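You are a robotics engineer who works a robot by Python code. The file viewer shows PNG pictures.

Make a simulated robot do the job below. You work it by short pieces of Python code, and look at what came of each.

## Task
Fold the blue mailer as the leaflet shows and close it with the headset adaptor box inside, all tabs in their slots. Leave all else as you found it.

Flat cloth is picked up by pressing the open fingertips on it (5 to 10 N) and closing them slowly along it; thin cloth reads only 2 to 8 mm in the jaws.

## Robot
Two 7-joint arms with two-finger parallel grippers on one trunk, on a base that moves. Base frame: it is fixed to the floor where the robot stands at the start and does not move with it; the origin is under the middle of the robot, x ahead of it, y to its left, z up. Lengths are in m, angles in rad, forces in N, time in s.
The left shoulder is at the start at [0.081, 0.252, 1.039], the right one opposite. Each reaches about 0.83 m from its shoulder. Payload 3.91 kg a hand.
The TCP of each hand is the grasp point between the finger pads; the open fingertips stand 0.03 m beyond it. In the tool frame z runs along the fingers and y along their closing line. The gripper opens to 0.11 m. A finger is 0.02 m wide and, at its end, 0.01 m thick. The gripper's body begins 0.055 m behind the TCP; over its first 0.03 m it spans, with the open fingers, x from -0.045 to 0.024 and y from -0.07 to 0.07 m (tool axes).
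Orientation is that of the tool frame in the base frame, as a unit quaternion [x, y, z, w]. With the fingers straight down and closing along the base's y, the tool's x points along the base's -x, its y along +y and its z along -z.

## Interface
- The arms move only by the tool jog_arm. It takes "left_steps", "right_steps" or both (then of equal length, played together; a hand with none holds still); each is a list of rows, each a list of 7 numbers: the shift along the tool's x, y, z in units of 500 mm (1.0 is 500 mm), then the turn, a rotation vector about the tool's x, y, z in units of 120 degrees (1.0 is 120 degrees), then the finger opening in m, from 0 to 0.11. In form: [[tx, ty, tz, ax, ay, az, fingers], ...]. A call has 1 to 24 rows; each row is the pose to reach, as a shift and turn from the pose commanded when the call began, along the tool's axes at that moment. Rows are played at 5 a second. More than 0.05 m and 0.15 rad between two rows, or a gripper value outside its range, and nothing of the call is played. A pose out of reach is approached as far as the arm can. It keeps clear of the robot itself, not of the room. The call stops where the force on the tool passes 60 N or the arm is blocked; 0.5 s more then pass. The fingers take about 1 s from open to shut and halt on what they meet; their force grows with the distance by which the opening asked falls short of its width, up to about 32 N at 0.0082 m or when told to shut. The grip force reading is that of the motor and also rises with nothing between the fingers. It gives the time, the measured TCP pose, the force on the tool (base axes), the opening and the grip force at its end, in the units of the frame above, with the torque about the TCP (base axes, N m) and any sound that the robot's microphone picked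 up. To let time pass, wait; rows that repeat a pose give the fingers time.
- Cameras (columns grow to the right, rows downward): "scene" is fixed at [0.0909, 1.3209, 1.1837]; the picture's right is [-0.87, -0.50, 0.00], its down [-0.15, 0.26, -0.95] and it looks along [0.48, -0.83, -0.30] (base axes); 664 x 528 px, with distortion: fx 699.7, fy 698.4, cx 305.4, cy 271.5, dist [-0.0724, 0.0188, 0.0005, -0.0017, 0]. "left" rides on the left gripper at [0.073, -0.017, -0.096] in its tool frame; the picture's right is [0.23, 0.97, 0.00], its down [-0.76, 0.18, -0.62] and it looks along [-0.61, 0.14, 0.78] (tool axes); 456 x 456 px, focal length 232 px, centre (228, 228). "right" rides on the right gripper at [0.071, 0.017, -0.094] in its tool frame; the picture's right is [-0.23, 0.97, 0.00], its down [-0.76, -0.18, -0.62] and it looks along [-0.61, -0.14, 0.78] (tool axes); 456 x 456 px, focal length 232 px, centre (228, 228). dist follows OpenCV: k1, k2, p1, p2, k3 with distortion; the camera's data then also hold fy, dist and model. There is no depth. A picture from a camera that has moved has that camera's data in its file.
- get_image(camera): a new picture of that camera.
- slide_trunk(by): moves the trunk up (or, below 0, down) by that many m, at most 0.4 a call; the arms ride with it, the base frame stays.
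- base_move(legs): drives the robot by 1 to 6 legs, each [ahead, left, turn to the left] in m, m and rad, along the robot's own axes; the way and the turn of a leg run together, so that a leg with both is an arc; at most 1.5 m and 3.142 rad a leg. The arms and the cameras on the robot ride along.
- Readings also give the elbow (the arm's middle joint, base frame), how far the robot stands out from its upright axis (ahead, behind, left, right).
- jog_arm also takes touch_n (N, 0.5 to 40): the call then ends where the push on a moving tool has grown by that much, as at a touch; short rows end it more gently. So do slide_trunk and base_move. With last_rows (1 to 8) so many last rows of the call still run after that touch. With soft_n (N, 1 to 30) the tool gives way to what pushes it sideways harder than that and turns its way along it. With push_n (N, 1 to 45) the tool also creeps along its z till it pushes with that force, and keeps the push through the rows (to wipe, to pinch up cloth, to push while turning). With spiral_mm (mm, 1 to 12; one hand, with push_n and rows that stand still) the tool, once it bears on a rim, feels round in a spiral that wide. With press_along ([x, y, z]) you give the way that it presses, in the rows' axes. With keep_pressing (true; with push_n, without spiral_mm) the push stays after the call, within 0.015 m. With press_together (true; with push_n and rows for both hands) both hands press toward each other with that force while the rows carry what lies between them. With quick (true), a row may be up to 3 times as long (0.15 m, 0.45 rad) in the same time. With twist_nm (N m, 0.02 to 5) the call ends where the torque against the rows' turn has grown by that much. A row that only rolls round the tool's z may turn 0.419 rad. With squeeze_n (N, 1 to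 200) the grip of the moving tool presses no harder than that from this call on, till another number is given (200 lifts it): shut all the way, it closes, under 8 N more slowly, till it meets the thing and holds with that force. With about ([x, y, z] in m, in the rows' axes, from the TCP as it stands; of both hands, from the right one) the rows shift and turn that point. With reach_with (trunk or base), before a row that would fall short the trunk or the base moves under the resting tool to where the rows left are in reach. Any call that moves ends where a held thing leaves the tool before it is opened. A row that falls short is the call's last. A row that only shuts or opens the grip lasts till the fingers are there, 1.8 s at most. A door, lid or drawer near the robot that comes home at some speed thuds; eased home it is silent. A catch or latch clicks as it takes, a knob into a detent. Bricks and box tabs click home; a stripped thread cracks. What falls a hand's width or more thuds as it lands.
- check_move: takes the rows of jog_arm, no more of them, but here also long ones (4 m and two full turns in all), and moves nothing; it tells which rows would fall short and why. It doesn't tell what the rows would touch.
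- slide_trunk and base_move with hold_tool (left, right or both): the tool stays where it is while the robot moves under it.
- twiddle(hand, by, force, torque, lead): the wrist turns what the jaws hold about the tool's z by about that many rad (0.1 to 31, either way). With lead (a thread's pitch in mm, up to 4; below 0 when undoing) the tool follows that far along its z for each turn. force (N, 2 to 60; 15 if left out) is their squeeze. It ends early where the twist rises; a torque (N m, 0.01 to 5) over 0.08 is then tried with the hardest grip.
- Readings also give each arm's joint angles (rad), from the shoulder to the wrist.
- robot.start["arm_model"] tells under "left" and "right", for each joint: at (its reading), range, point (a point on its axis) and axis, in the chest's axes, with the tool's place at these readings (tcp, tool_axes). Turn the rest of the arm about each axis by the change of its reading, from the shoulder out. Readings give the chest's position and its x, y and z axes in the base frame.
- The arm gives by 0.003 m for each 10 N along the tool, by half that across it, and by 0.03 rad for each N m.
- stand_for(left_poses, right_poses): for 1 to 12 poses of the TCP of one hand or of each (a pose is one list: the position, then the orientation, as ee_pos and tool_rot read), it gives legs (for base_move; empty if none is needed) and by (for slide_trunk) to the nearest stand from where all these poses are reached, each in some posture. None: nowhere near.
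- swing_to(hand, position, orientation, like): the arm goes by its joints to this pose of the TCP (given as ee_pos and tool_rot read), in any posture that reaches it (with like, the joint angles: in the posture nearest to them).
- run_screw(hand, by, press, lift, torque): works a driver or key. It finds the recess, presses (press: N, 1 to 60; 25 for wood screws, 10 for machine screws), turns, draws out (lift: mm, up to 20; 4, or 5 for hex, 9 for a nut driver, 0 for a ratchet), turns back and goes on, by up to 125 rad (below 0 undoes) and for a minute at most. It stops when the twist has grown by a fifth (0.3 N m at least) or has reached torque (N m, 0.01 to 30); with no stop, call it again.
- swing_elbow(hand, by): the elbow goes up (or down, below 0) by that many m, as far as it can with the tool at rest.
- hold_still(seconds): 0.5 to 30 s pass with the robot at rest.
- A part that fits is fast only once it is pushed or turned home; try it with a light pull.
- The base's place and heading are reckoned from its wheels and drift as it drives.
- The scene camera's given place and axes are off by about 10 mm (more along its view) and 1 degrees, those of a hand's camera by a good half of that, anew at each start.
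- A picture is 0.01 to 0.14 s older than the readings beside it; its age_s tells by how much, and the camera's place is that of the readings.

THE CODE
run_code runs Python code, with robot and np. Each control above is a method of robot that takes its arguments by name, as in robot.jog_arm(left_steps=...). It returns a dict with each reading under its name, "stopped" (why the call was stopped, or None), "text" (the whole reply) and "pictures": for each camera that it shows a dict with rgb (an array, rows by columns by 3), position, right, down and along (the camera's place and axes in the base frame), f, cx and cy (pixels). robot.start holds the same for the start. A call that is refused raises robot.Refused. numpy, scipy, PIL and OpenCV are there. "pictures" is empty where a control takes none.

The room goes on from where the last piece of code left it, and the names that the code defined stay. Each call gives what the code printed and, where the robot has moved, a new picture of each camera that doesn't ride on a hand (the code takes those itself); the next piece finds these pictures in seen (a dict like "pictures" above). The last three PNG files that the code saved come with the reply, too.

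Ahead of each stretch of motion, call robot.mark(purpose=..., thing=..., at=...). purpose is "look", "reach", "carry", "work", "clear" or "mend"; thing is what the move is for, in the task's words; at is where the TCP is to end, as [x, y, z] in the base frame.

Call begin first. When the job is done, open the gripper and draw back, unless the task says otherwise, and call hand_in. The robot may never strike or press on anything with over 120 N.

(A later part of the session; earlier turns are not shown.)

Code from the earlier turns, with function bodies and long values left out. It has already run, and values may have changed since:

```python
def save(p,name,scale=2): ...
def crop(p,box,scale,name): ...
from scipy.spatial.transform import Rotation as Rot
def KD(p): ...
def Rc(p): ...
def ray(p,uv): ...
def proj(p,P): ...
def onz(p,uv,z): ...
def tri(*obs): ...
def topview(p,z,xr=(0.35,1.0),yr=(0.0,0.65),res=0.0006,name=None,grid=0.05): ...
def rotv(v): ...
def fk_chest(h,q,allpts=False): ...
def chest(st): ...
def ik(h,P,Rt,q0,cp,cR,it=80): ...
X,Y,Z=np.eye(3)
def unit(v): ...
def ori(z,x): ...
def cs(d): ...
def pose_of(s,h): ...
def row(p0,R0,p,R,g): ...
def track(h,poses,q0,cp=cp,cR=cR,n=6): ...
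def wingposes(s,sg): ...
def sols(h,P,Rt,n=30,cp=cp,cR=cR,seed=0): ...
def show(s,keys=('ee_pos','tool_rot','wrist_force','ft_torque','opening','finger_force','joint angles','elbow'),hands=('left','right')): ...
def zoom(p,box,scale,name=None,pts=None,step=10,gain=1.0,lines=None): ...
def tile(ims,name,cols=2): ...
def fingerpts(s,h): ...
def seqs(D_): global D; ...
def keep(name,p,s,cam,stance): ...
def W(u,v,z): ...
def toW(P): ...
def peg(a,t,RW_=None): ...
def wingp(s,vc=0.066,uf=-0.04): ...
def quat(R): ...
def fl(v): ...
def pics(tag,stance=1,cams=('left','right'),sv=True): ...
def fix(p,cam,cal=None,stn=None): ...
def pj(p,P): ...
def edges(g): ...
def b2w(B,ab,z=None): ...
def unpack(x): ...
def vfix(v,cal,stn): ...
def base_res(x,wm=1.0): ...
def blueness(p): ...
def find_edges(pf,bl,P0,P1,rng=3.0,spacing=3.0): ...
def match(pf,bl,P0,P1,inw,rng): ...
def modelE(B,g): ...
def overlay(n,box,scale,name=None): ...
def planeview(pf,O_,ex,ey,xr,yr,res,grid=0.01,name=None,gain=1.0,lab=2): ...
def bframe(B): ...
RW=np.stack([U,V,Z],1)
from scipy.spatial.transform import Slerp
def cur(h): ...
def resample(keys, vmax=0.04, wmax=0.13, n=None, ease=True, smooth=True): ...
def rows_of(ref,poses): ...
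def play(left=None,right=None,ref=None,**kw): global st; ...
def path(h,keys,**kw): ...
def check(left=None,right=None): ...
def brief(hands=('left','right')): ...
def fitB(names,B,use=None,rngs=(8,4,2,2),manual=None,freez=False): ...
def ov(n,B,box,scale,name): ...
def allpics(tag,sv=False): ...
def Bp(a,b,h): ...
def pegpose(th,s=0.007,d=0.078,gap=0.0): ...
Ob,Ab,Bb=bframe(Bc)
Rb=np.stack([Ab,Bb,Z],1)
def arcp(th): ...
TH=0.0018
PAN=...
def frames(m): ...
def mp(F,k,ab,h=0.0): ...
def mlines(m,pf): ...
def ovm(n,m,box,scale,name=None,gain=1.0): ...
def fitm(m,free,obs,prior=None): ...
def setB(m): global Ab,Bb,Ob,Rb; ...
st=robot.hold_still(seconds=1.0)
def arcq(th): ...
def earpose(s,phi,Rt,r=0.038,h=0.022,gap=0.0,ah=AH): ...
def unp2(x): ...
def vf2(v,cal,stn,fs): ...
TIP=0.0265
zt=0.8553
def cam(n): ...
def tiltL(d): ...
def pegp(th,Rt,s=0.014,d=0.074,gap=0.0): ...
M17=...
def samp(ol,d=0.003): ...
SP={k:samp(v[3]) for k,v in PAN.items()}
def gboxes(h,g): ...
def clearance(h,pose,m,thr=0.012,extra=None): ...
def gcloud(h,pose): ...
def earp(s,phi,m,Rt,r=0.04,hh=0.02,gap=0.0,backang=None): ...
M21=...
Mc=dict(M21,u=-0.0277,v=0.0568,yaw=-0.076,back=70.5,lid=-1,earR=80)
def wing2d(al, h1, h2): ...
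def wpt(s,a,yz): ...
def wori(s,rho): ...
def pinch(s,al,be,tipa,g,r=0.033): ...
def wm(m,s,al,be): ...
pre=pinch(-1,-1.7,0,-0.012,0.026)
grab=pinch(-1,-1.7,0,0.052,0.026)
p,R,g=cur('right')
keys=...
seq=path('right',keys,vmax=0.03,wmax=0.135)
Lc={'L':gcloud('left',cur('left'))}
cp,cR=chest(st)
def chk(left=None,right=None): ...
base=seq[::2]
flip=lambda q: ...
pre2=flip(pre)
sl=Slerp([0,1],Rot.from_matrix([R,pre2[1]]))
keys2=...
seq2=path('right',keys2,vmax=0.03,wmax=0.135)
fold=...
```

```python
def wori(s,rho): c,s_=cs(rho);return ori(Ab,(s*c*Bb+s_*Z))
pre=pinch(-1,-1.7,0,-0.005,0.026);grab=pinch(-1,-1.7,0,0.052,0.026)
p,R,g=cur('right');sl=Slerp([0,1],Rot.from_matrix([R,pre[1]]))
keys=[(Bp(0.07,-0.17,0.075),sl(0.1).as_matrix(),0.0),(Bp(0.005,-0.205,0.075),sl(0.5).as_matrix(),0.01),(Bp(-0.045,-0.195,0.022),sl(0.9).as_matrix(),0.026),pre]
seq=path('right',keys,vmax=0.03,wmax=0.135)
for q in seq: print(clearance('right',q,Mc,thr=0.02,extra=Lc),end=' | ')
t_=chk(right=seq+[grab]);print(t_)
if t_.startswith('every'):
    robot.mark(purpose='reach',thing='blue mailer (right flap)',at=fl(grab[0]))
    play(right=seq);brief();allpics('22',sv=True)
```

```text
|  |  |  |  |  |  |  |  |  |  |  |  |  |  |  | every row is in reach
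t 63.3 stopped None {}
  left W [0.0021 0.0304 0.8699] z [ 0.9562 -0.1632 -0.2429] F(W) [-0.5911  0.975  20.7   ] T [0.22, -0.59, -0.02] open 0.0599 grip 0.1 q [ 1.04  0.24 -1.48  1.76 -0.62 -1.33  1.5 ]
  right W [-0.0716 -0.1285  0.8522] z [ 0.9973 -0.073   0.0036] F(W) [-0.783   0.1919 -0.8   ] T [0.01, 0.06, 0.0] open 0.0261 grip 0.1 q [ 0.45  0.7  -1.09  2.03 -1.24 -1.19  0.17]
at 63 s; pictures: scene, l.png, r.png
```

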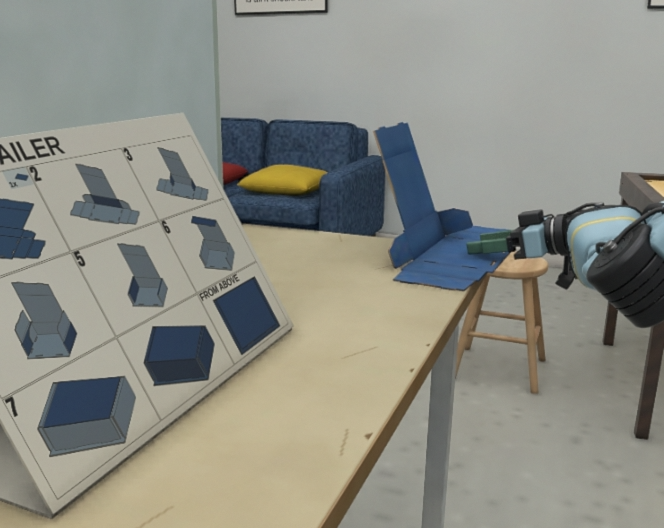

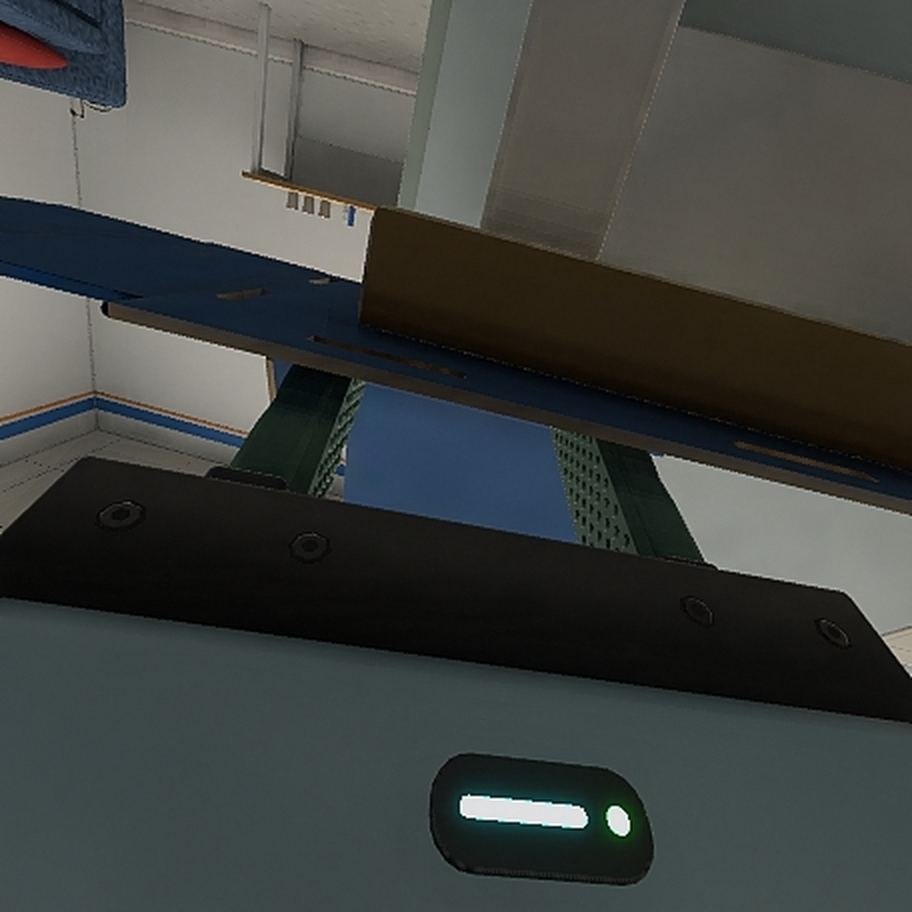

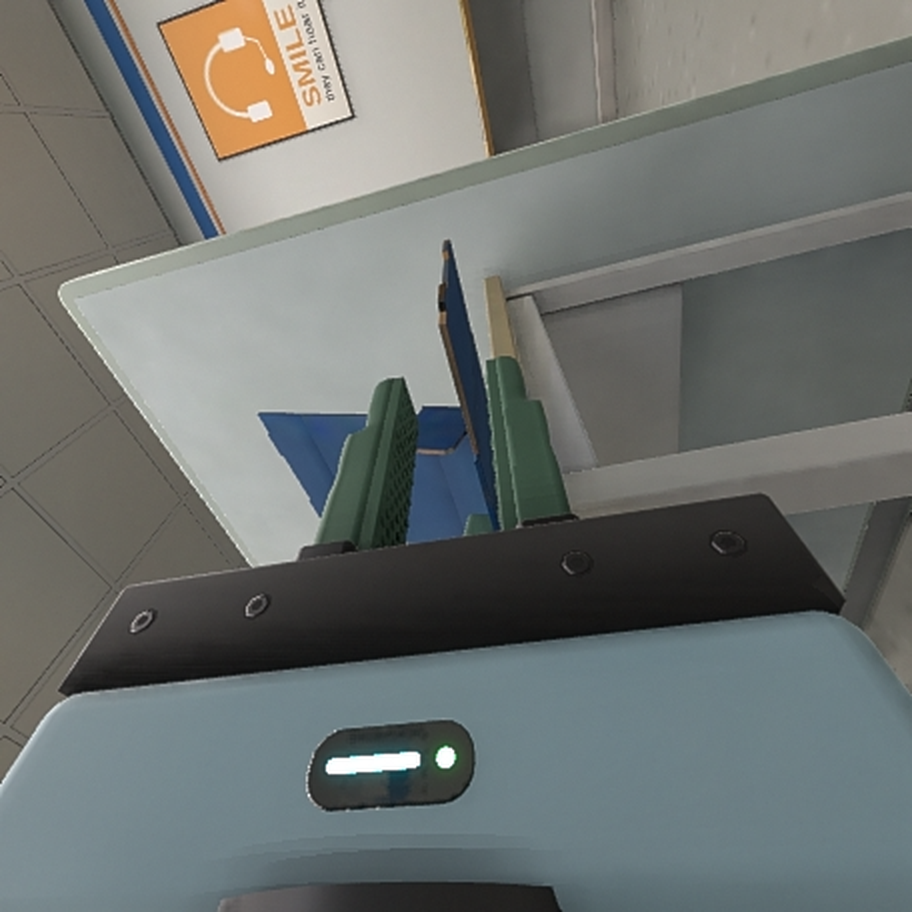

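```python
a=ovm('R22',Mc,(170,105,290,285),6,gain=1.3);b=zoom(R22,(170,105,290,285),6,gain=1.6);tile([a,b],'a.png')
ovm('S22',Mc,(360,100,600,330),5,'s.png');ovm('L22',Mc,(0,80,456,280),3,'b.png',gain=1.8);
```

```text
at 63 s; pictures: a.png, s.png, b.png
```

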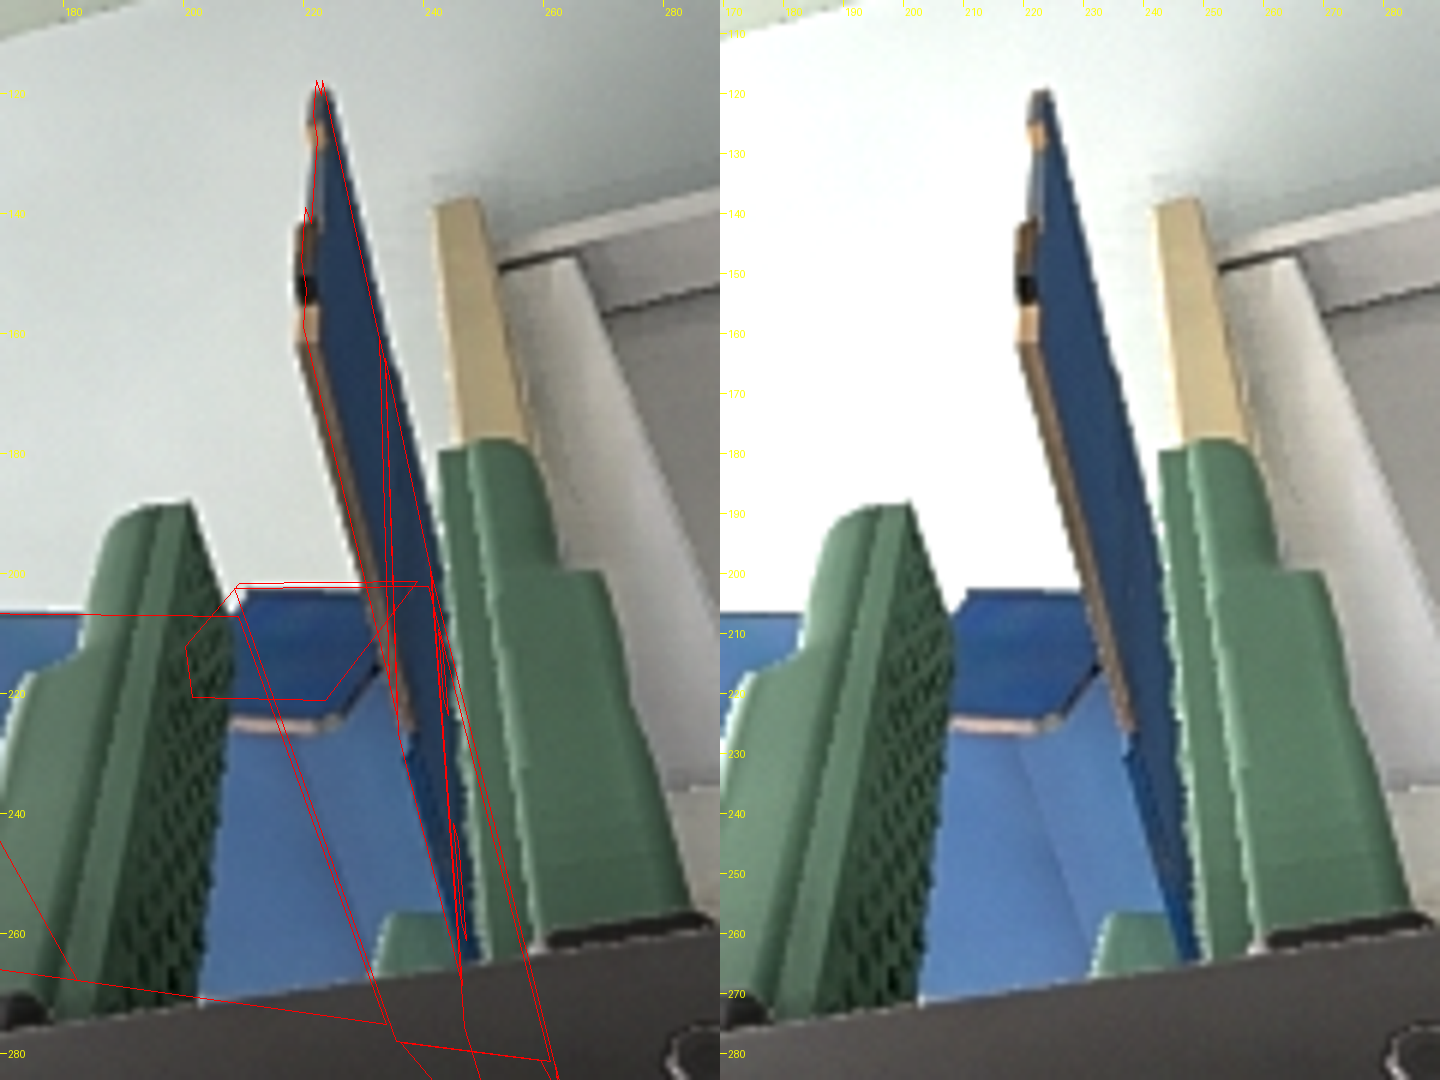

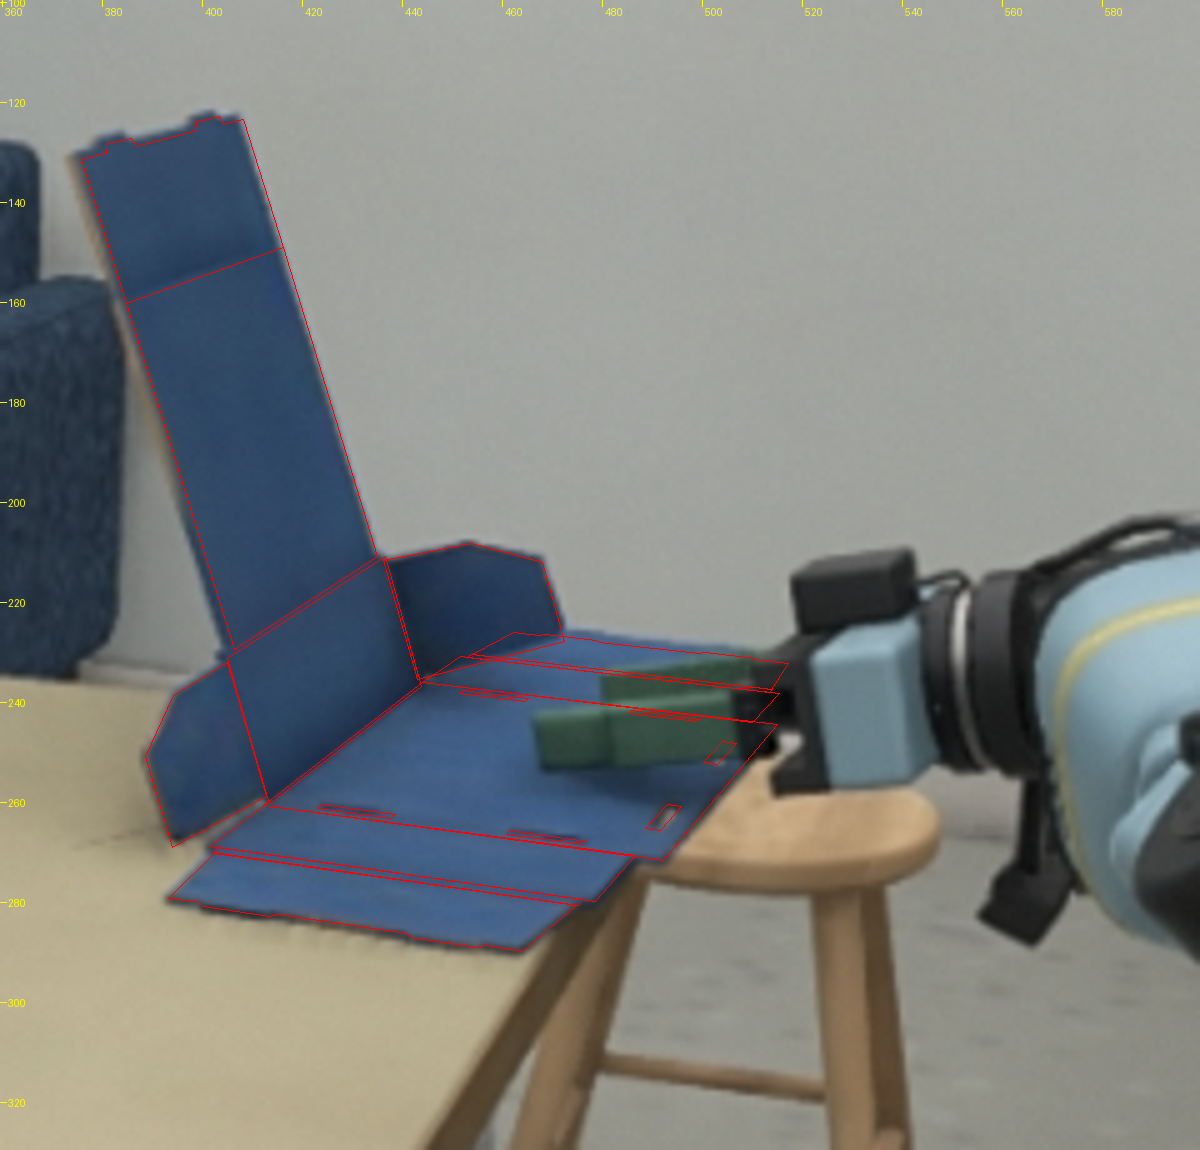

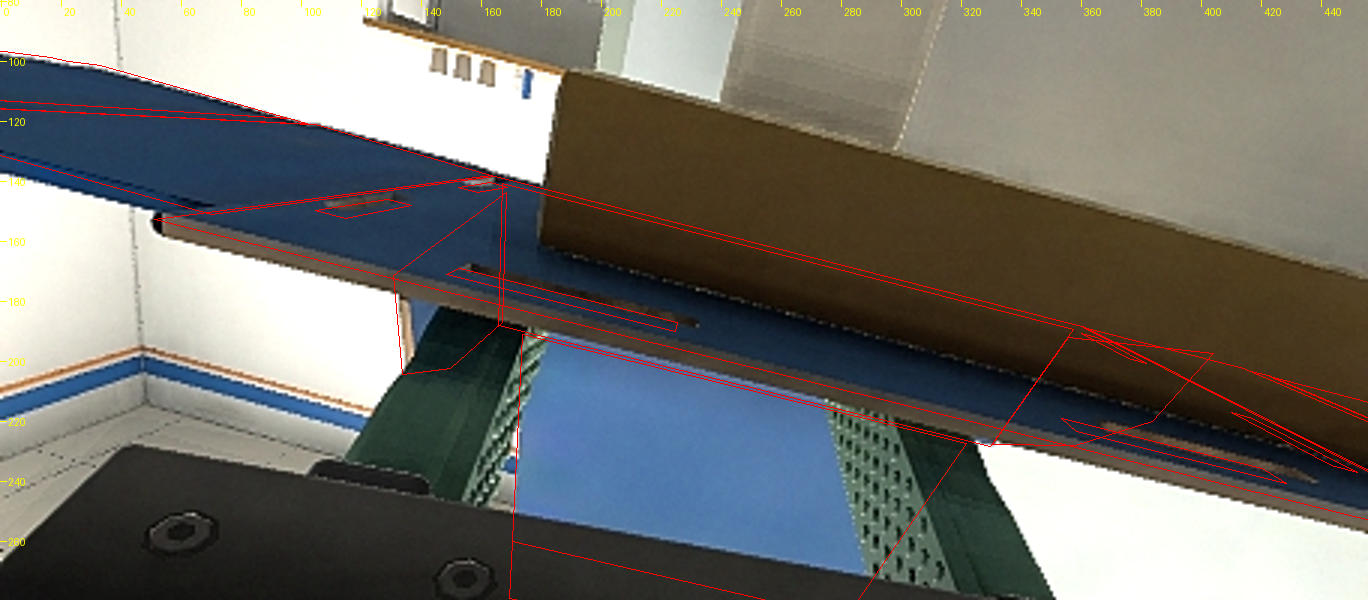

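```python
Mc.update(earR=82,back=70,lid=-1)
robot.mark(purpose='reach',thing='blue mailer (right flap)',at=fl(grab[0]))
seq=path('right',[(grab[0],grab[1],0.018)],vmax=0.018)+[(grab[0],grab[1],0.0)]
play(right=seq);brief()
def dist(h,pose,pts,parts=None):
    p,R,g=pose;Q=(pts-p)@R;best=1
    for n,(c,hs) in gboxes(h,g).items():
        if parts and n not in parts: continue
        q=np.abs(Q-c)-hs;best=min(best,(np.linalg.norm(np.maximum(q,0),axis=1)+np.minimum(q.max(1),0)).min())
    return best-TH/2
def ppts(m,ks): F=frames(m);return np.concatenate([SP[k]@F[k][0].T+F[k][1] for k in ks])
def settle(h,pose,d,pts,gap,start=0.03,parts=None):
    t=start
    for i in range(40):
        e=dist(h,(pose[0]+t*d,pose[1],pose[2]),pts,parts)-gap
        if abs(e)<1e-4 or t<-0.03: break
        t-=e
    return (pose[0]+t*d,pose[1],pose[2])
def earp2(s,phi,m,Rt,r=0.04,hh=0.017,gap=0.0,backang=None,zmin=0.017):
    k='ear'+('L' if s>0 else 'R');mm=dict(m);mm[k]=phi
    if backang is not None: mm['back']=backang
    F=frames(mm);n=-F[k][0][:,2];n=unit([n[0],n[1],0]);C=mp(F,k,(0.134+hh,s*(0.09+r)),-TH);C[2]=max(C[2],zt+zmin)
    return settle('left' if s>0 else 'right',(C-TIP*Rt[:,2],Rt,0.0),n,ppts(mm,[k]),gap),mm
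Le=peg(-90,48,Rb)
lk1,_=earp2(1,-14,Mc,Le,gap=0.007)
earL=[earp2(1,f,Mc,Le,gap=np.interp(f,[-14,0],[0.001,0]),backang=np.interp(f,[-14,0,60,90,145],[70,73,73,70,68.5])) for f in(-14,0,15,30,45,60,75,90,105,120,133,144,152,157,159)]
p,R,g=cur('left');sl=Slerp([0,1],Rot.from_matrix([R,Le]))
keys=[(p+0.012*Z+0.003*Bb,R,0.055),(Bp(0.035,0.07,0.06),sl(0.3).as_matrix(),0.02),(Bp(0.10,0.20,0.075),sl(0.8).as_matrix(),0.0),(lk1[0]+0.045*Bb+0.03*Z+0.004*Ab,Le,0),lk1]
seqL=path('left',keys,vmax=0.032,wmax=0.135)
Rc_={'R':gcloud('right',cur('right'))}
for q in seqL: print(clearance('left',q,Mc,thr=0.012,extra=Rc_),end=' | ')
print()
for q,mm in earL: print(mm['earL'],clearance('left',q,mm,thr=0.01))
print(chk(left=seqL[::2]+[e[0] for e in earL][::2]))
```

```text
t 65.0 stopped None {}
  left W [0.0022 0.0303 0.8699] z [ 0.9562 -0.1632 -0.2429] F(W) [ 0.0067 -0.8062 20.6   ] T [0.23, -0.59, 0.0] open 0.0599 grip 0.0 q [ 1.04  0.24 -1.48  1.76 -0.62 -1.33  1.5 ]
  right W [-0.0147 -0.1284  0.8505] z [ 0.9971 -0.0759 -0.0016] F(W) [ 0.6818  1.5314 -0.6   ] T [0.0, 0.0, -0.09] open 0.0023 grip 32.0 q [ 0.57  0.65 -1.06  1.91 -1.15 -1.11  0.17]
tip-/base:11.7 tip+/base:11.8 |  |  |  |  |  |  |  |  |  |  |  |  |  |  | fing-/earL:6.7 tip-/earL:10.7 tip+/table:11.6 tip-/table:11.6 | 
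-14 fing-/earL:1.0 tip-/earL:4.6
0 tip-/earL:0.0 fing-/earL:1.3 tip+/earL:9.9
15 tip-/earL:0.1 fing-/earL:2.6 tip+/earL:9.3
30 tip-/earL:0.0 fing-/earL:5.6 tip+/earL:7.5
45 tip-/earL:0.0 tip+/earL:6.5 fing-/earL:9.4
60 tip-/earL:0.1 tip+/earL:4.2
75 tip-/earL:0.1 tip+/earL:1.7
90 tip+/earL:0.0 tip-/earL:0.0
105 tip+/earL:0.1 tip-/earL:2.3
120 tip+/earL:0.0 tip-/earL:3.7
133 tip+/earL:0.1 tip-/earL:5.7
144 tip+/earL:0.0 tip-/earL:7.1
152 tip+/earL:0.0 tip-/earL:8.3
157 tip+/earL:0.1 tip-/earL:8.6 fing+/earL:9.2
159 tip+/earL:0.0 fing+/earL:8.6 tip-/earL:8.7
every row is in reach
at 65 s; pictures: scene
```

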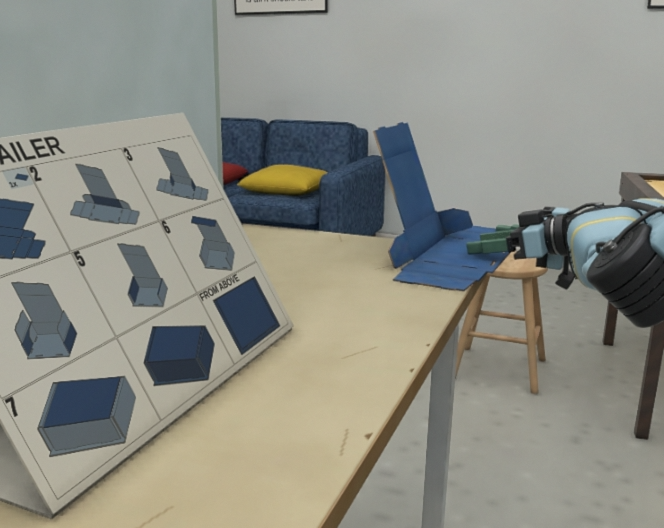

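```python
TH=0.0022
SP={k:samp(v[3]) for k,v in PAN.items()}
keys=[(p+0.016*Z+0.003*Bb,R,0.055),(Bp(0.035,0.07,0.064),sl(0.3).as_matrix(),0.02),(Bp(0.10,0.20,0.078),sl(0.8).as_matrix(),0.0),(lk1[0]+0.04*Bb+0.03*Z+0.004*Ab,Le,0)]
robot.mark(purpose='reach',thing='blue mailer (left ear)',at=fl(lk1[0]))
play(left=path('left',keys,vmax=0.032,wmax=0.135));brief();print('aim',toW(keys[-1][0]))
allpics('23');ovm('L23',Mc,(0,0,456,290),3,'a.png',gain=1.4);ovm('S23',Mc,(330,100,570,330),5,'s.png');
```

```text
t 68.9 stopped None {}
  left W [0.1711 0.2248 0.903 ] z [-0.0758 -0.7389 -0.6695] F(W) [0.2498 1.2797 0.1   ] T [0.0, 0.01, -0.01] open 0.0 grip 25.4 q [ 1.82  0.22 -2.39  0.4   0.07  1.32  1.3 ]
  right W [-0.0143 -0.1289  0.8504] z [ 0.9971 -0.0759 -0.0016] F(W) [-0.6538 -0.4272 -0.2   ] T [0.0, 0.01, -0.01] open 0.0022 grip 32.0 q [ 0.56  0.65 -1.06  1.91 -1.15 -1.11  0.17]
aim [0.1698 0.2224 0.92  ]
at 69 s; pictures: scene, a.png, s.png
```

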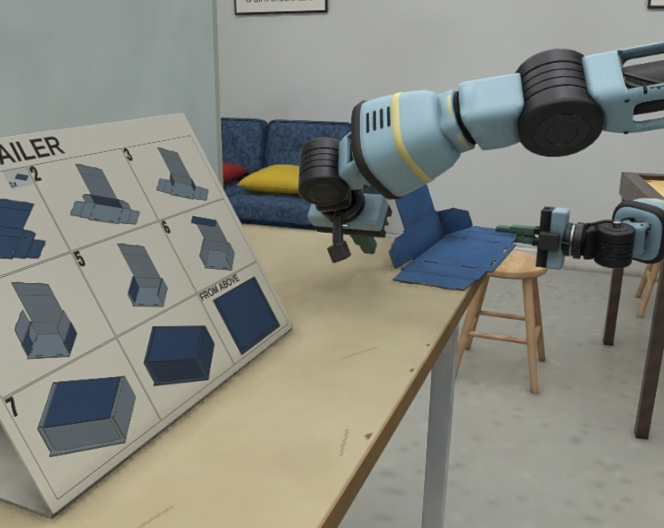

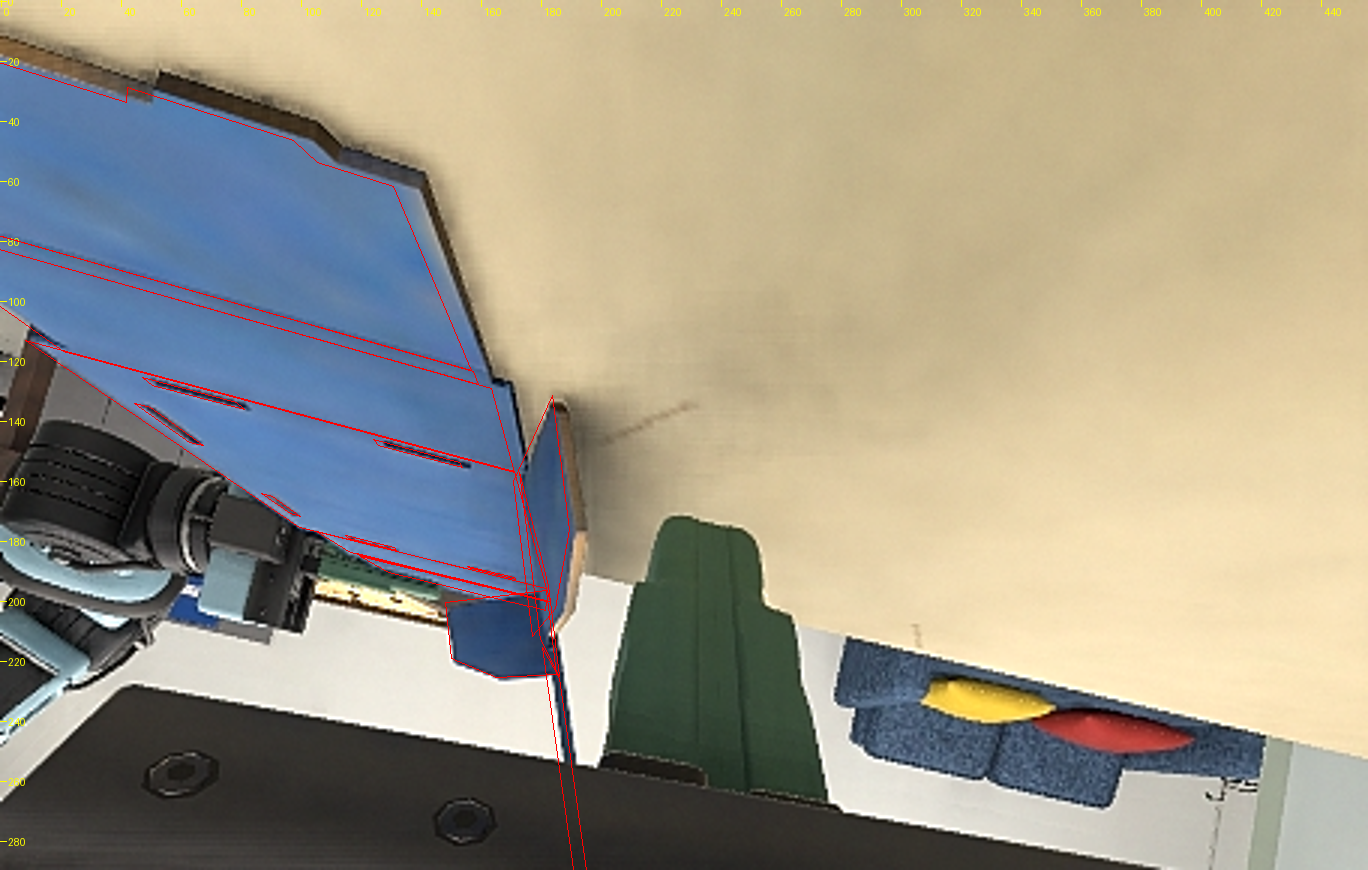

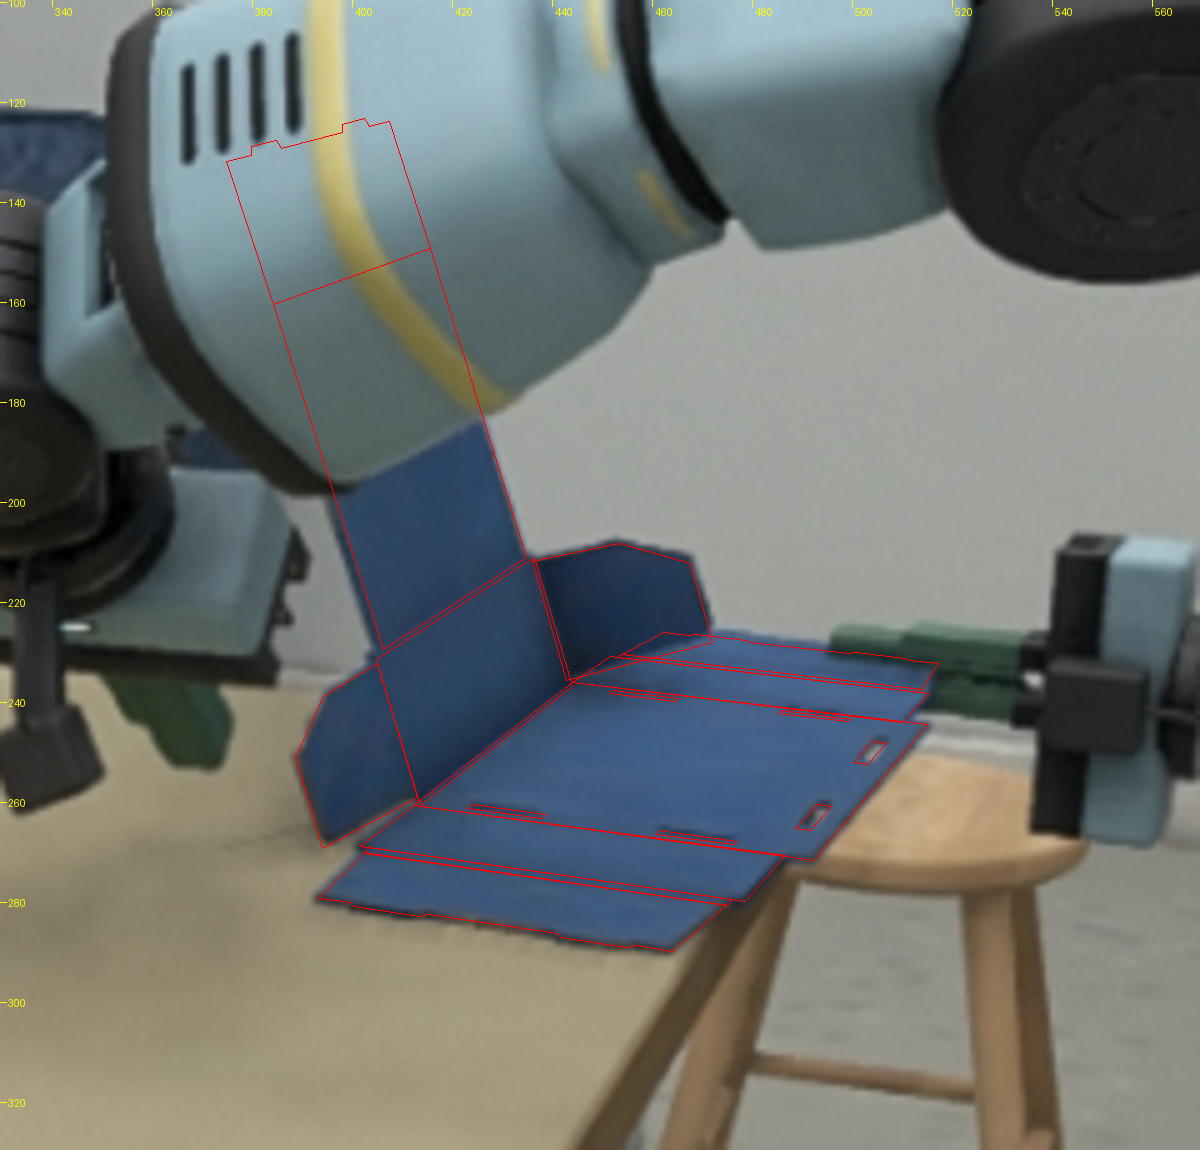

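```python
Mc.update(u=-0.027);setB(Mc)
lk1,_=earp2(1,-14,Mc,Le,gap=0.006)
earL=[earp2(1,f,Mc,Le,gap=np.interp(f,[-14,0],[0.001,0]),backang=np.interp(f,[-14,0,60,90,145],[70,73,73,70,68.5])) for f in(-14,0,15,30,45,60,75,90,105,120,133,144,152,157,159)]
robot.mark(purpose='work',thing='blue mailer (left ear)',at=fl(earL[-1][0][0]))
seq=path('left',[lk1],vmax=0.016,ease=False)+[e[0] for e in earL]+[earL[-1][0]]*2
print(chk(left=seq))
play(left=seq);brief();allpics('24');save(L24,'l.png');ovm('S24',dict(Mc,earL=159,back=68.5),(330,100,570,330),5,'s.png');
```

```text
every row is in reach
t 72.9 stopped None {'left_mean force': [-0.3, 0.43, 0.42], 'right_mean force': [0.3, -0.96, -0.07]}
  left W [0.0941 0.124  0.8946] z [-0.0535 -0.7435 -0.6666] F(W) [-0.8824  0.2035  0.6   ] T [0.01, 0.01, 0.02] open 0.0 grip 24.1 q [ 1.96  0.38 -2.22  1.18 -0.19  0.74  1.47]
  right W [-0.0153 -0.1291  0.8499] z [ 0.9969 -0.0789 -0.0026] F(W) [ 0.2931 -0.9402  0.2   ] T [0.03, -0.01, -0.03] open 0.0022 grip 32.0 q [ 0.56  0.65 -1.05  1.91 -1.15 -1.11  0.17]
at 73 s; pictures: scene, l.png, s.png
```

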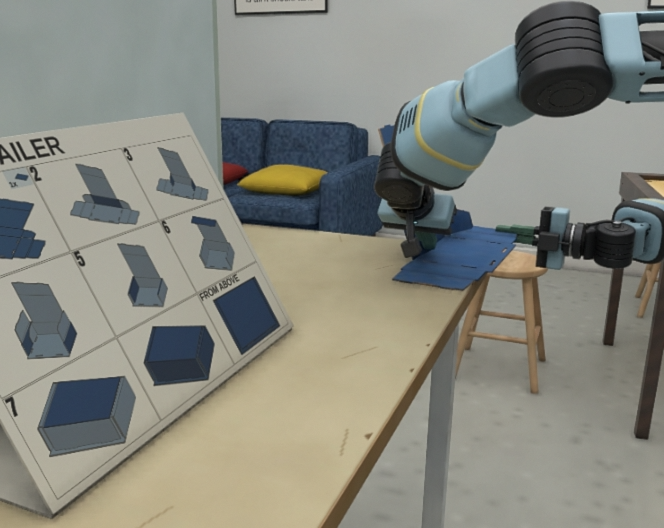

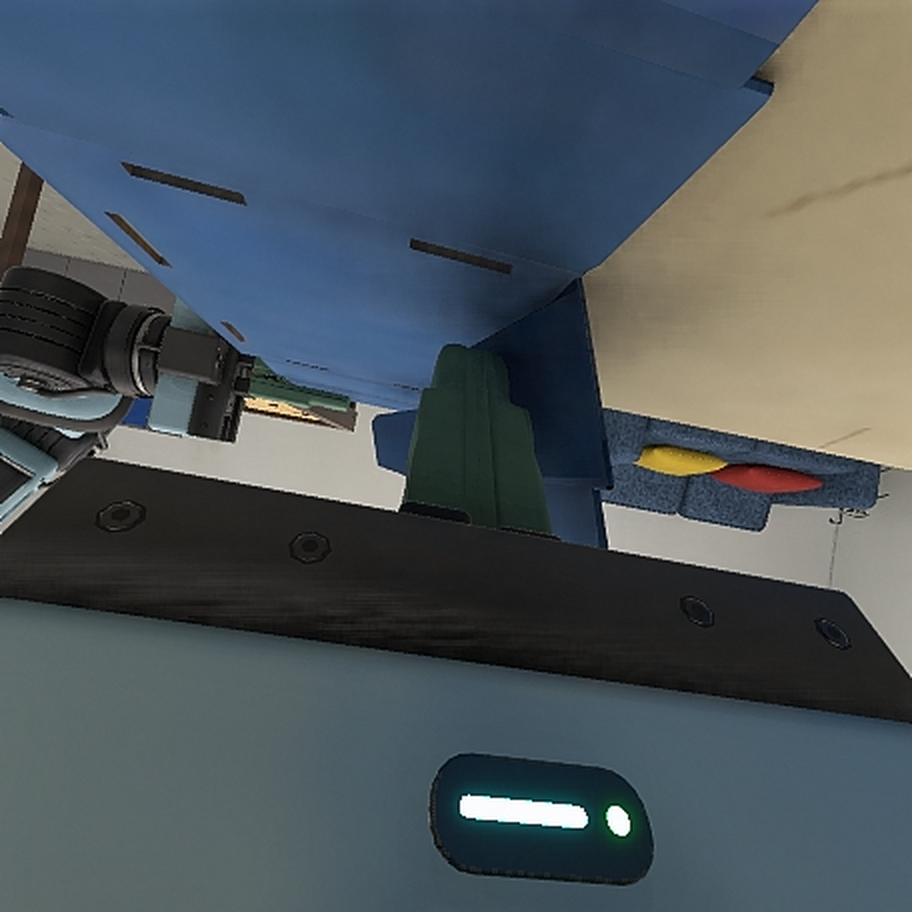

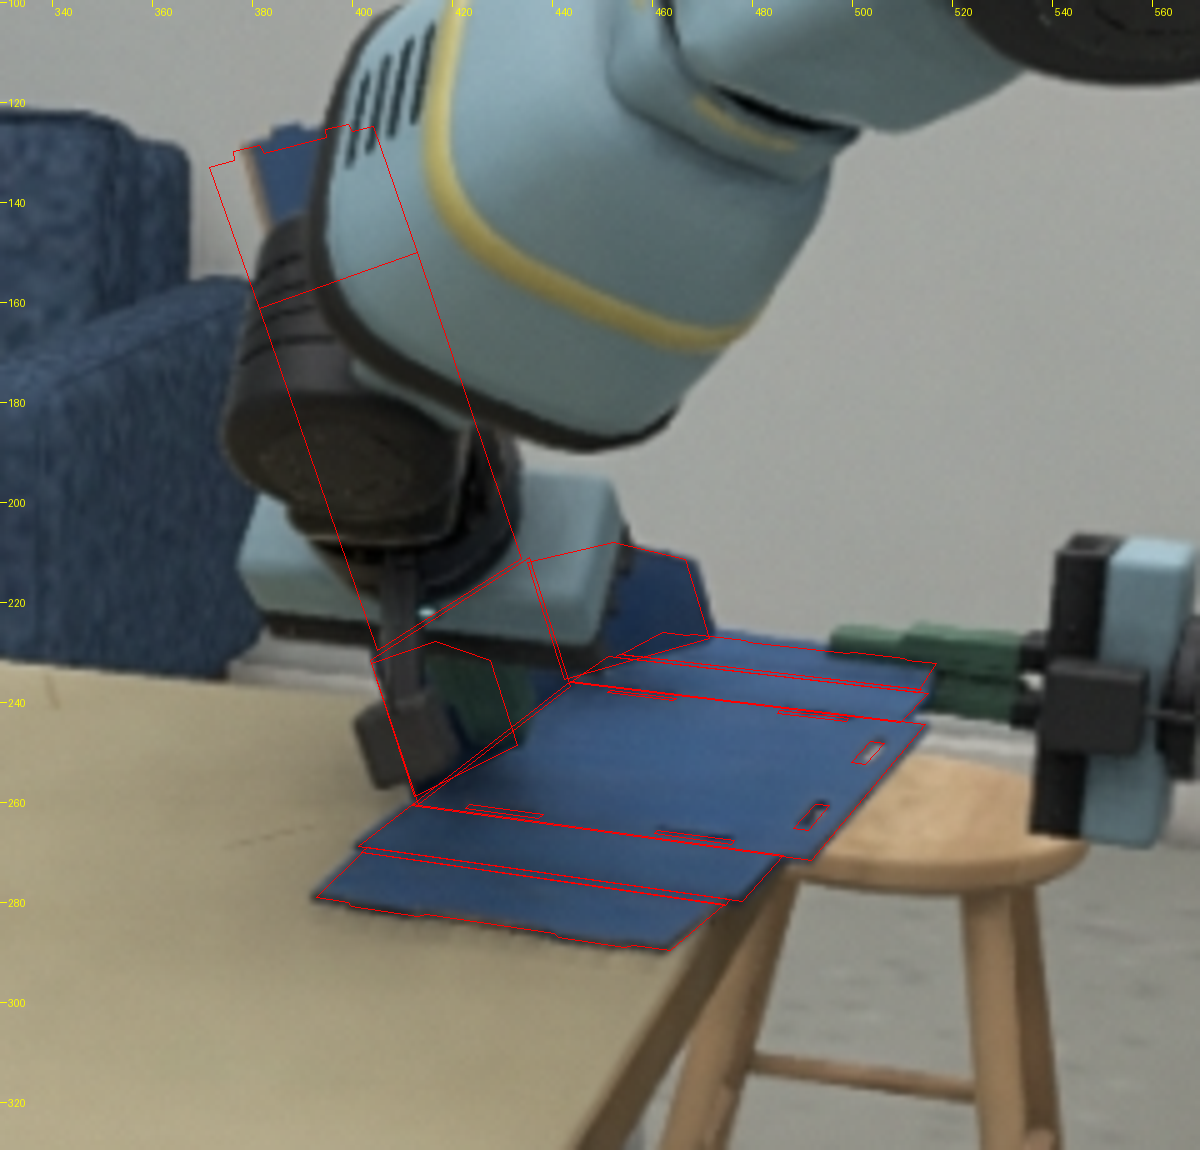

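```python
Mc.update(earL=82,back=70.5)
def H2(s,g,t=46,ca=0.0645,cb=0.052,h=0.0,lean=3.0):
    Rt=rotv(-Bb*np.radians(lean))@peg(-90*s,t,Rb);sg=-np.sign(Rt[:,1]@Ab)
    return (Bp(ca,s*cb,h)-Rt@np.array([0.01,sg*(g/2+0.005),TIP]),Rt,g)
for g_,bk in((0.098,70),(0.094,70),(0.076,85),(0.074,87),(0.072,89)):
    print(g_,bk,clearance('left',H2(1,g_,h=0.0005),dict(Mc,back=bk,lid=0)))
ret=[earp2(1,f,Mc,Le,backang=70.5)[0] for f in(152,140,124,108,92,78,64)]
h0=H2(1,0.098,h=0.008)
k1=(h0[0]+0.078*Bb+0.022*Z,h0[1],0.098)
kk=[(ret[-1][0]+0.008*Bb+0.004*Z+0.008*Ab,Le,0.03),k1,h0]
seq=ret+resample([ret[-1]]+kk,vmax=0.018,ease=True)
for q in seq[6:]: print(round(q[2],3),clearance('left',q,Mc))
print(chk(left=seq))
```

```text
0.098 70 tip-/base:0.8 tip-/table:2.5 body/lid:3.5 fing+/lid:4.8 tip+/table:7.9
0.094 70 tip-/base:0.8 fing+/lid:1.4 tip-/table:2.5 body/lid:3.5 tip+/table:7.8 fing+/back:8.5 fing+/earL:8.9 tip+/back:11.8
0.076 85 tip-/base:0.8 fing+/lid:1.7 tip-/table:2.5 fing+/back:3.4 body/lid:3.5 fing+/earL:3.6 tip+/back:5.4 tip+/table:7.0 tip+/base:11.7
0.074 87 tip-/base:0.8 fing+/lid:1.9 tip-/table:2.5 fing+/back:3.2 fing+/earL:3.3 body/lid:3.5 tip+/back:4.8 tip+/table:6.7 tip+/base:9.9
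0.072 89 tip-/base:0.8 fing+/lid:2.2 tip-/table:2.5 fing+/back:3.0 fing+/earL:3.1 body/lid:3.5 tip+/back:4.1 tip+/table:6.7 tip+/base:8.2 fing-/earL:11.8
0.0 
0.013 
0.039 
0.065 
0.091 
0.098 
0.098 
0.098 
0.098 fing+/lid:10.7 tip+/lid:11.0
0.098 fing+/lid:5.2 tip+/lid:11.6
0.098 fing+/lid:2.7 body/lid:3.5 tip-/base:7.8 tip-/table:9.8
every row is in reach
at 73 s; pictures: scene
```

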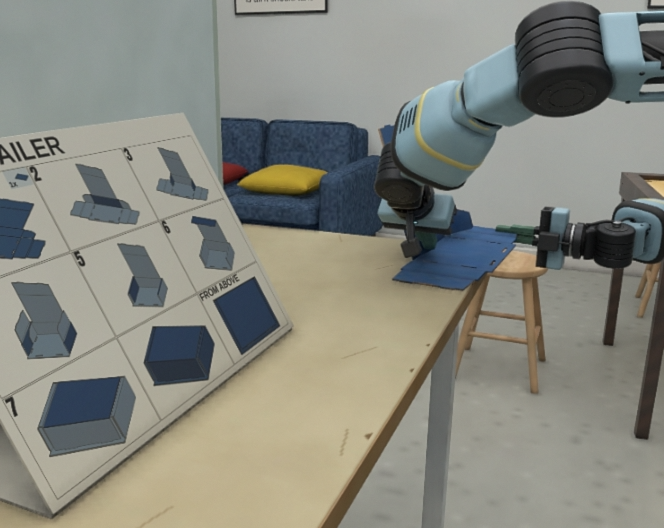

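```python
h0=H2(1,0.106,h=0.008,cb=0.055);k1=(h0[0]+0.075*Bb+0.02*Z,h0[1],0.106)
seq=ret+resample([ret[-1],(ret[-1][0]+0.008*Bb+0.004*Z+0.008*Ab,Le,0.03),k1],vmax=0.018)
robot.mark(purpose='reach',thing='blue mailer (hold base and back wall)',at=fl(H2(1,0.106,cb=0.055)[0]))
play(left=seq);brief();allpics('25');ovm('L25',Mc,(0,0,456,290),3,'a.png',gain=1.4);ovm('R25',Mc,(130,105,330,285),5,'b.png',gain=1.3);
```

```text
t 75.6 stopped None {}
  left W [0.1062 0.1889 0.9115] z [-0.0193 -0.7152 -0.6986] F(W) [-0.0646  0.3096  0.1   ] T [0.01, 0.0, -0.03] open 0.1056 grip 0.1 q [ 2.02  0.49 -2.24  1.2  -0.24  0.8   1.42]
  right W [-0.0154 -0.129   0.8499] z [ 0.9971 -0.0759  0.0005] F(W) [ 0.7763  0.6143 -0.9   ] T [0.02, 0.01, -0.03] open 0.0022 grip 31.6 q [ 0.56  0.65 -1.06  1.91 -1.15 -1.11  0.17]
at 76 s; pictures: scene, a.png, b.png
```

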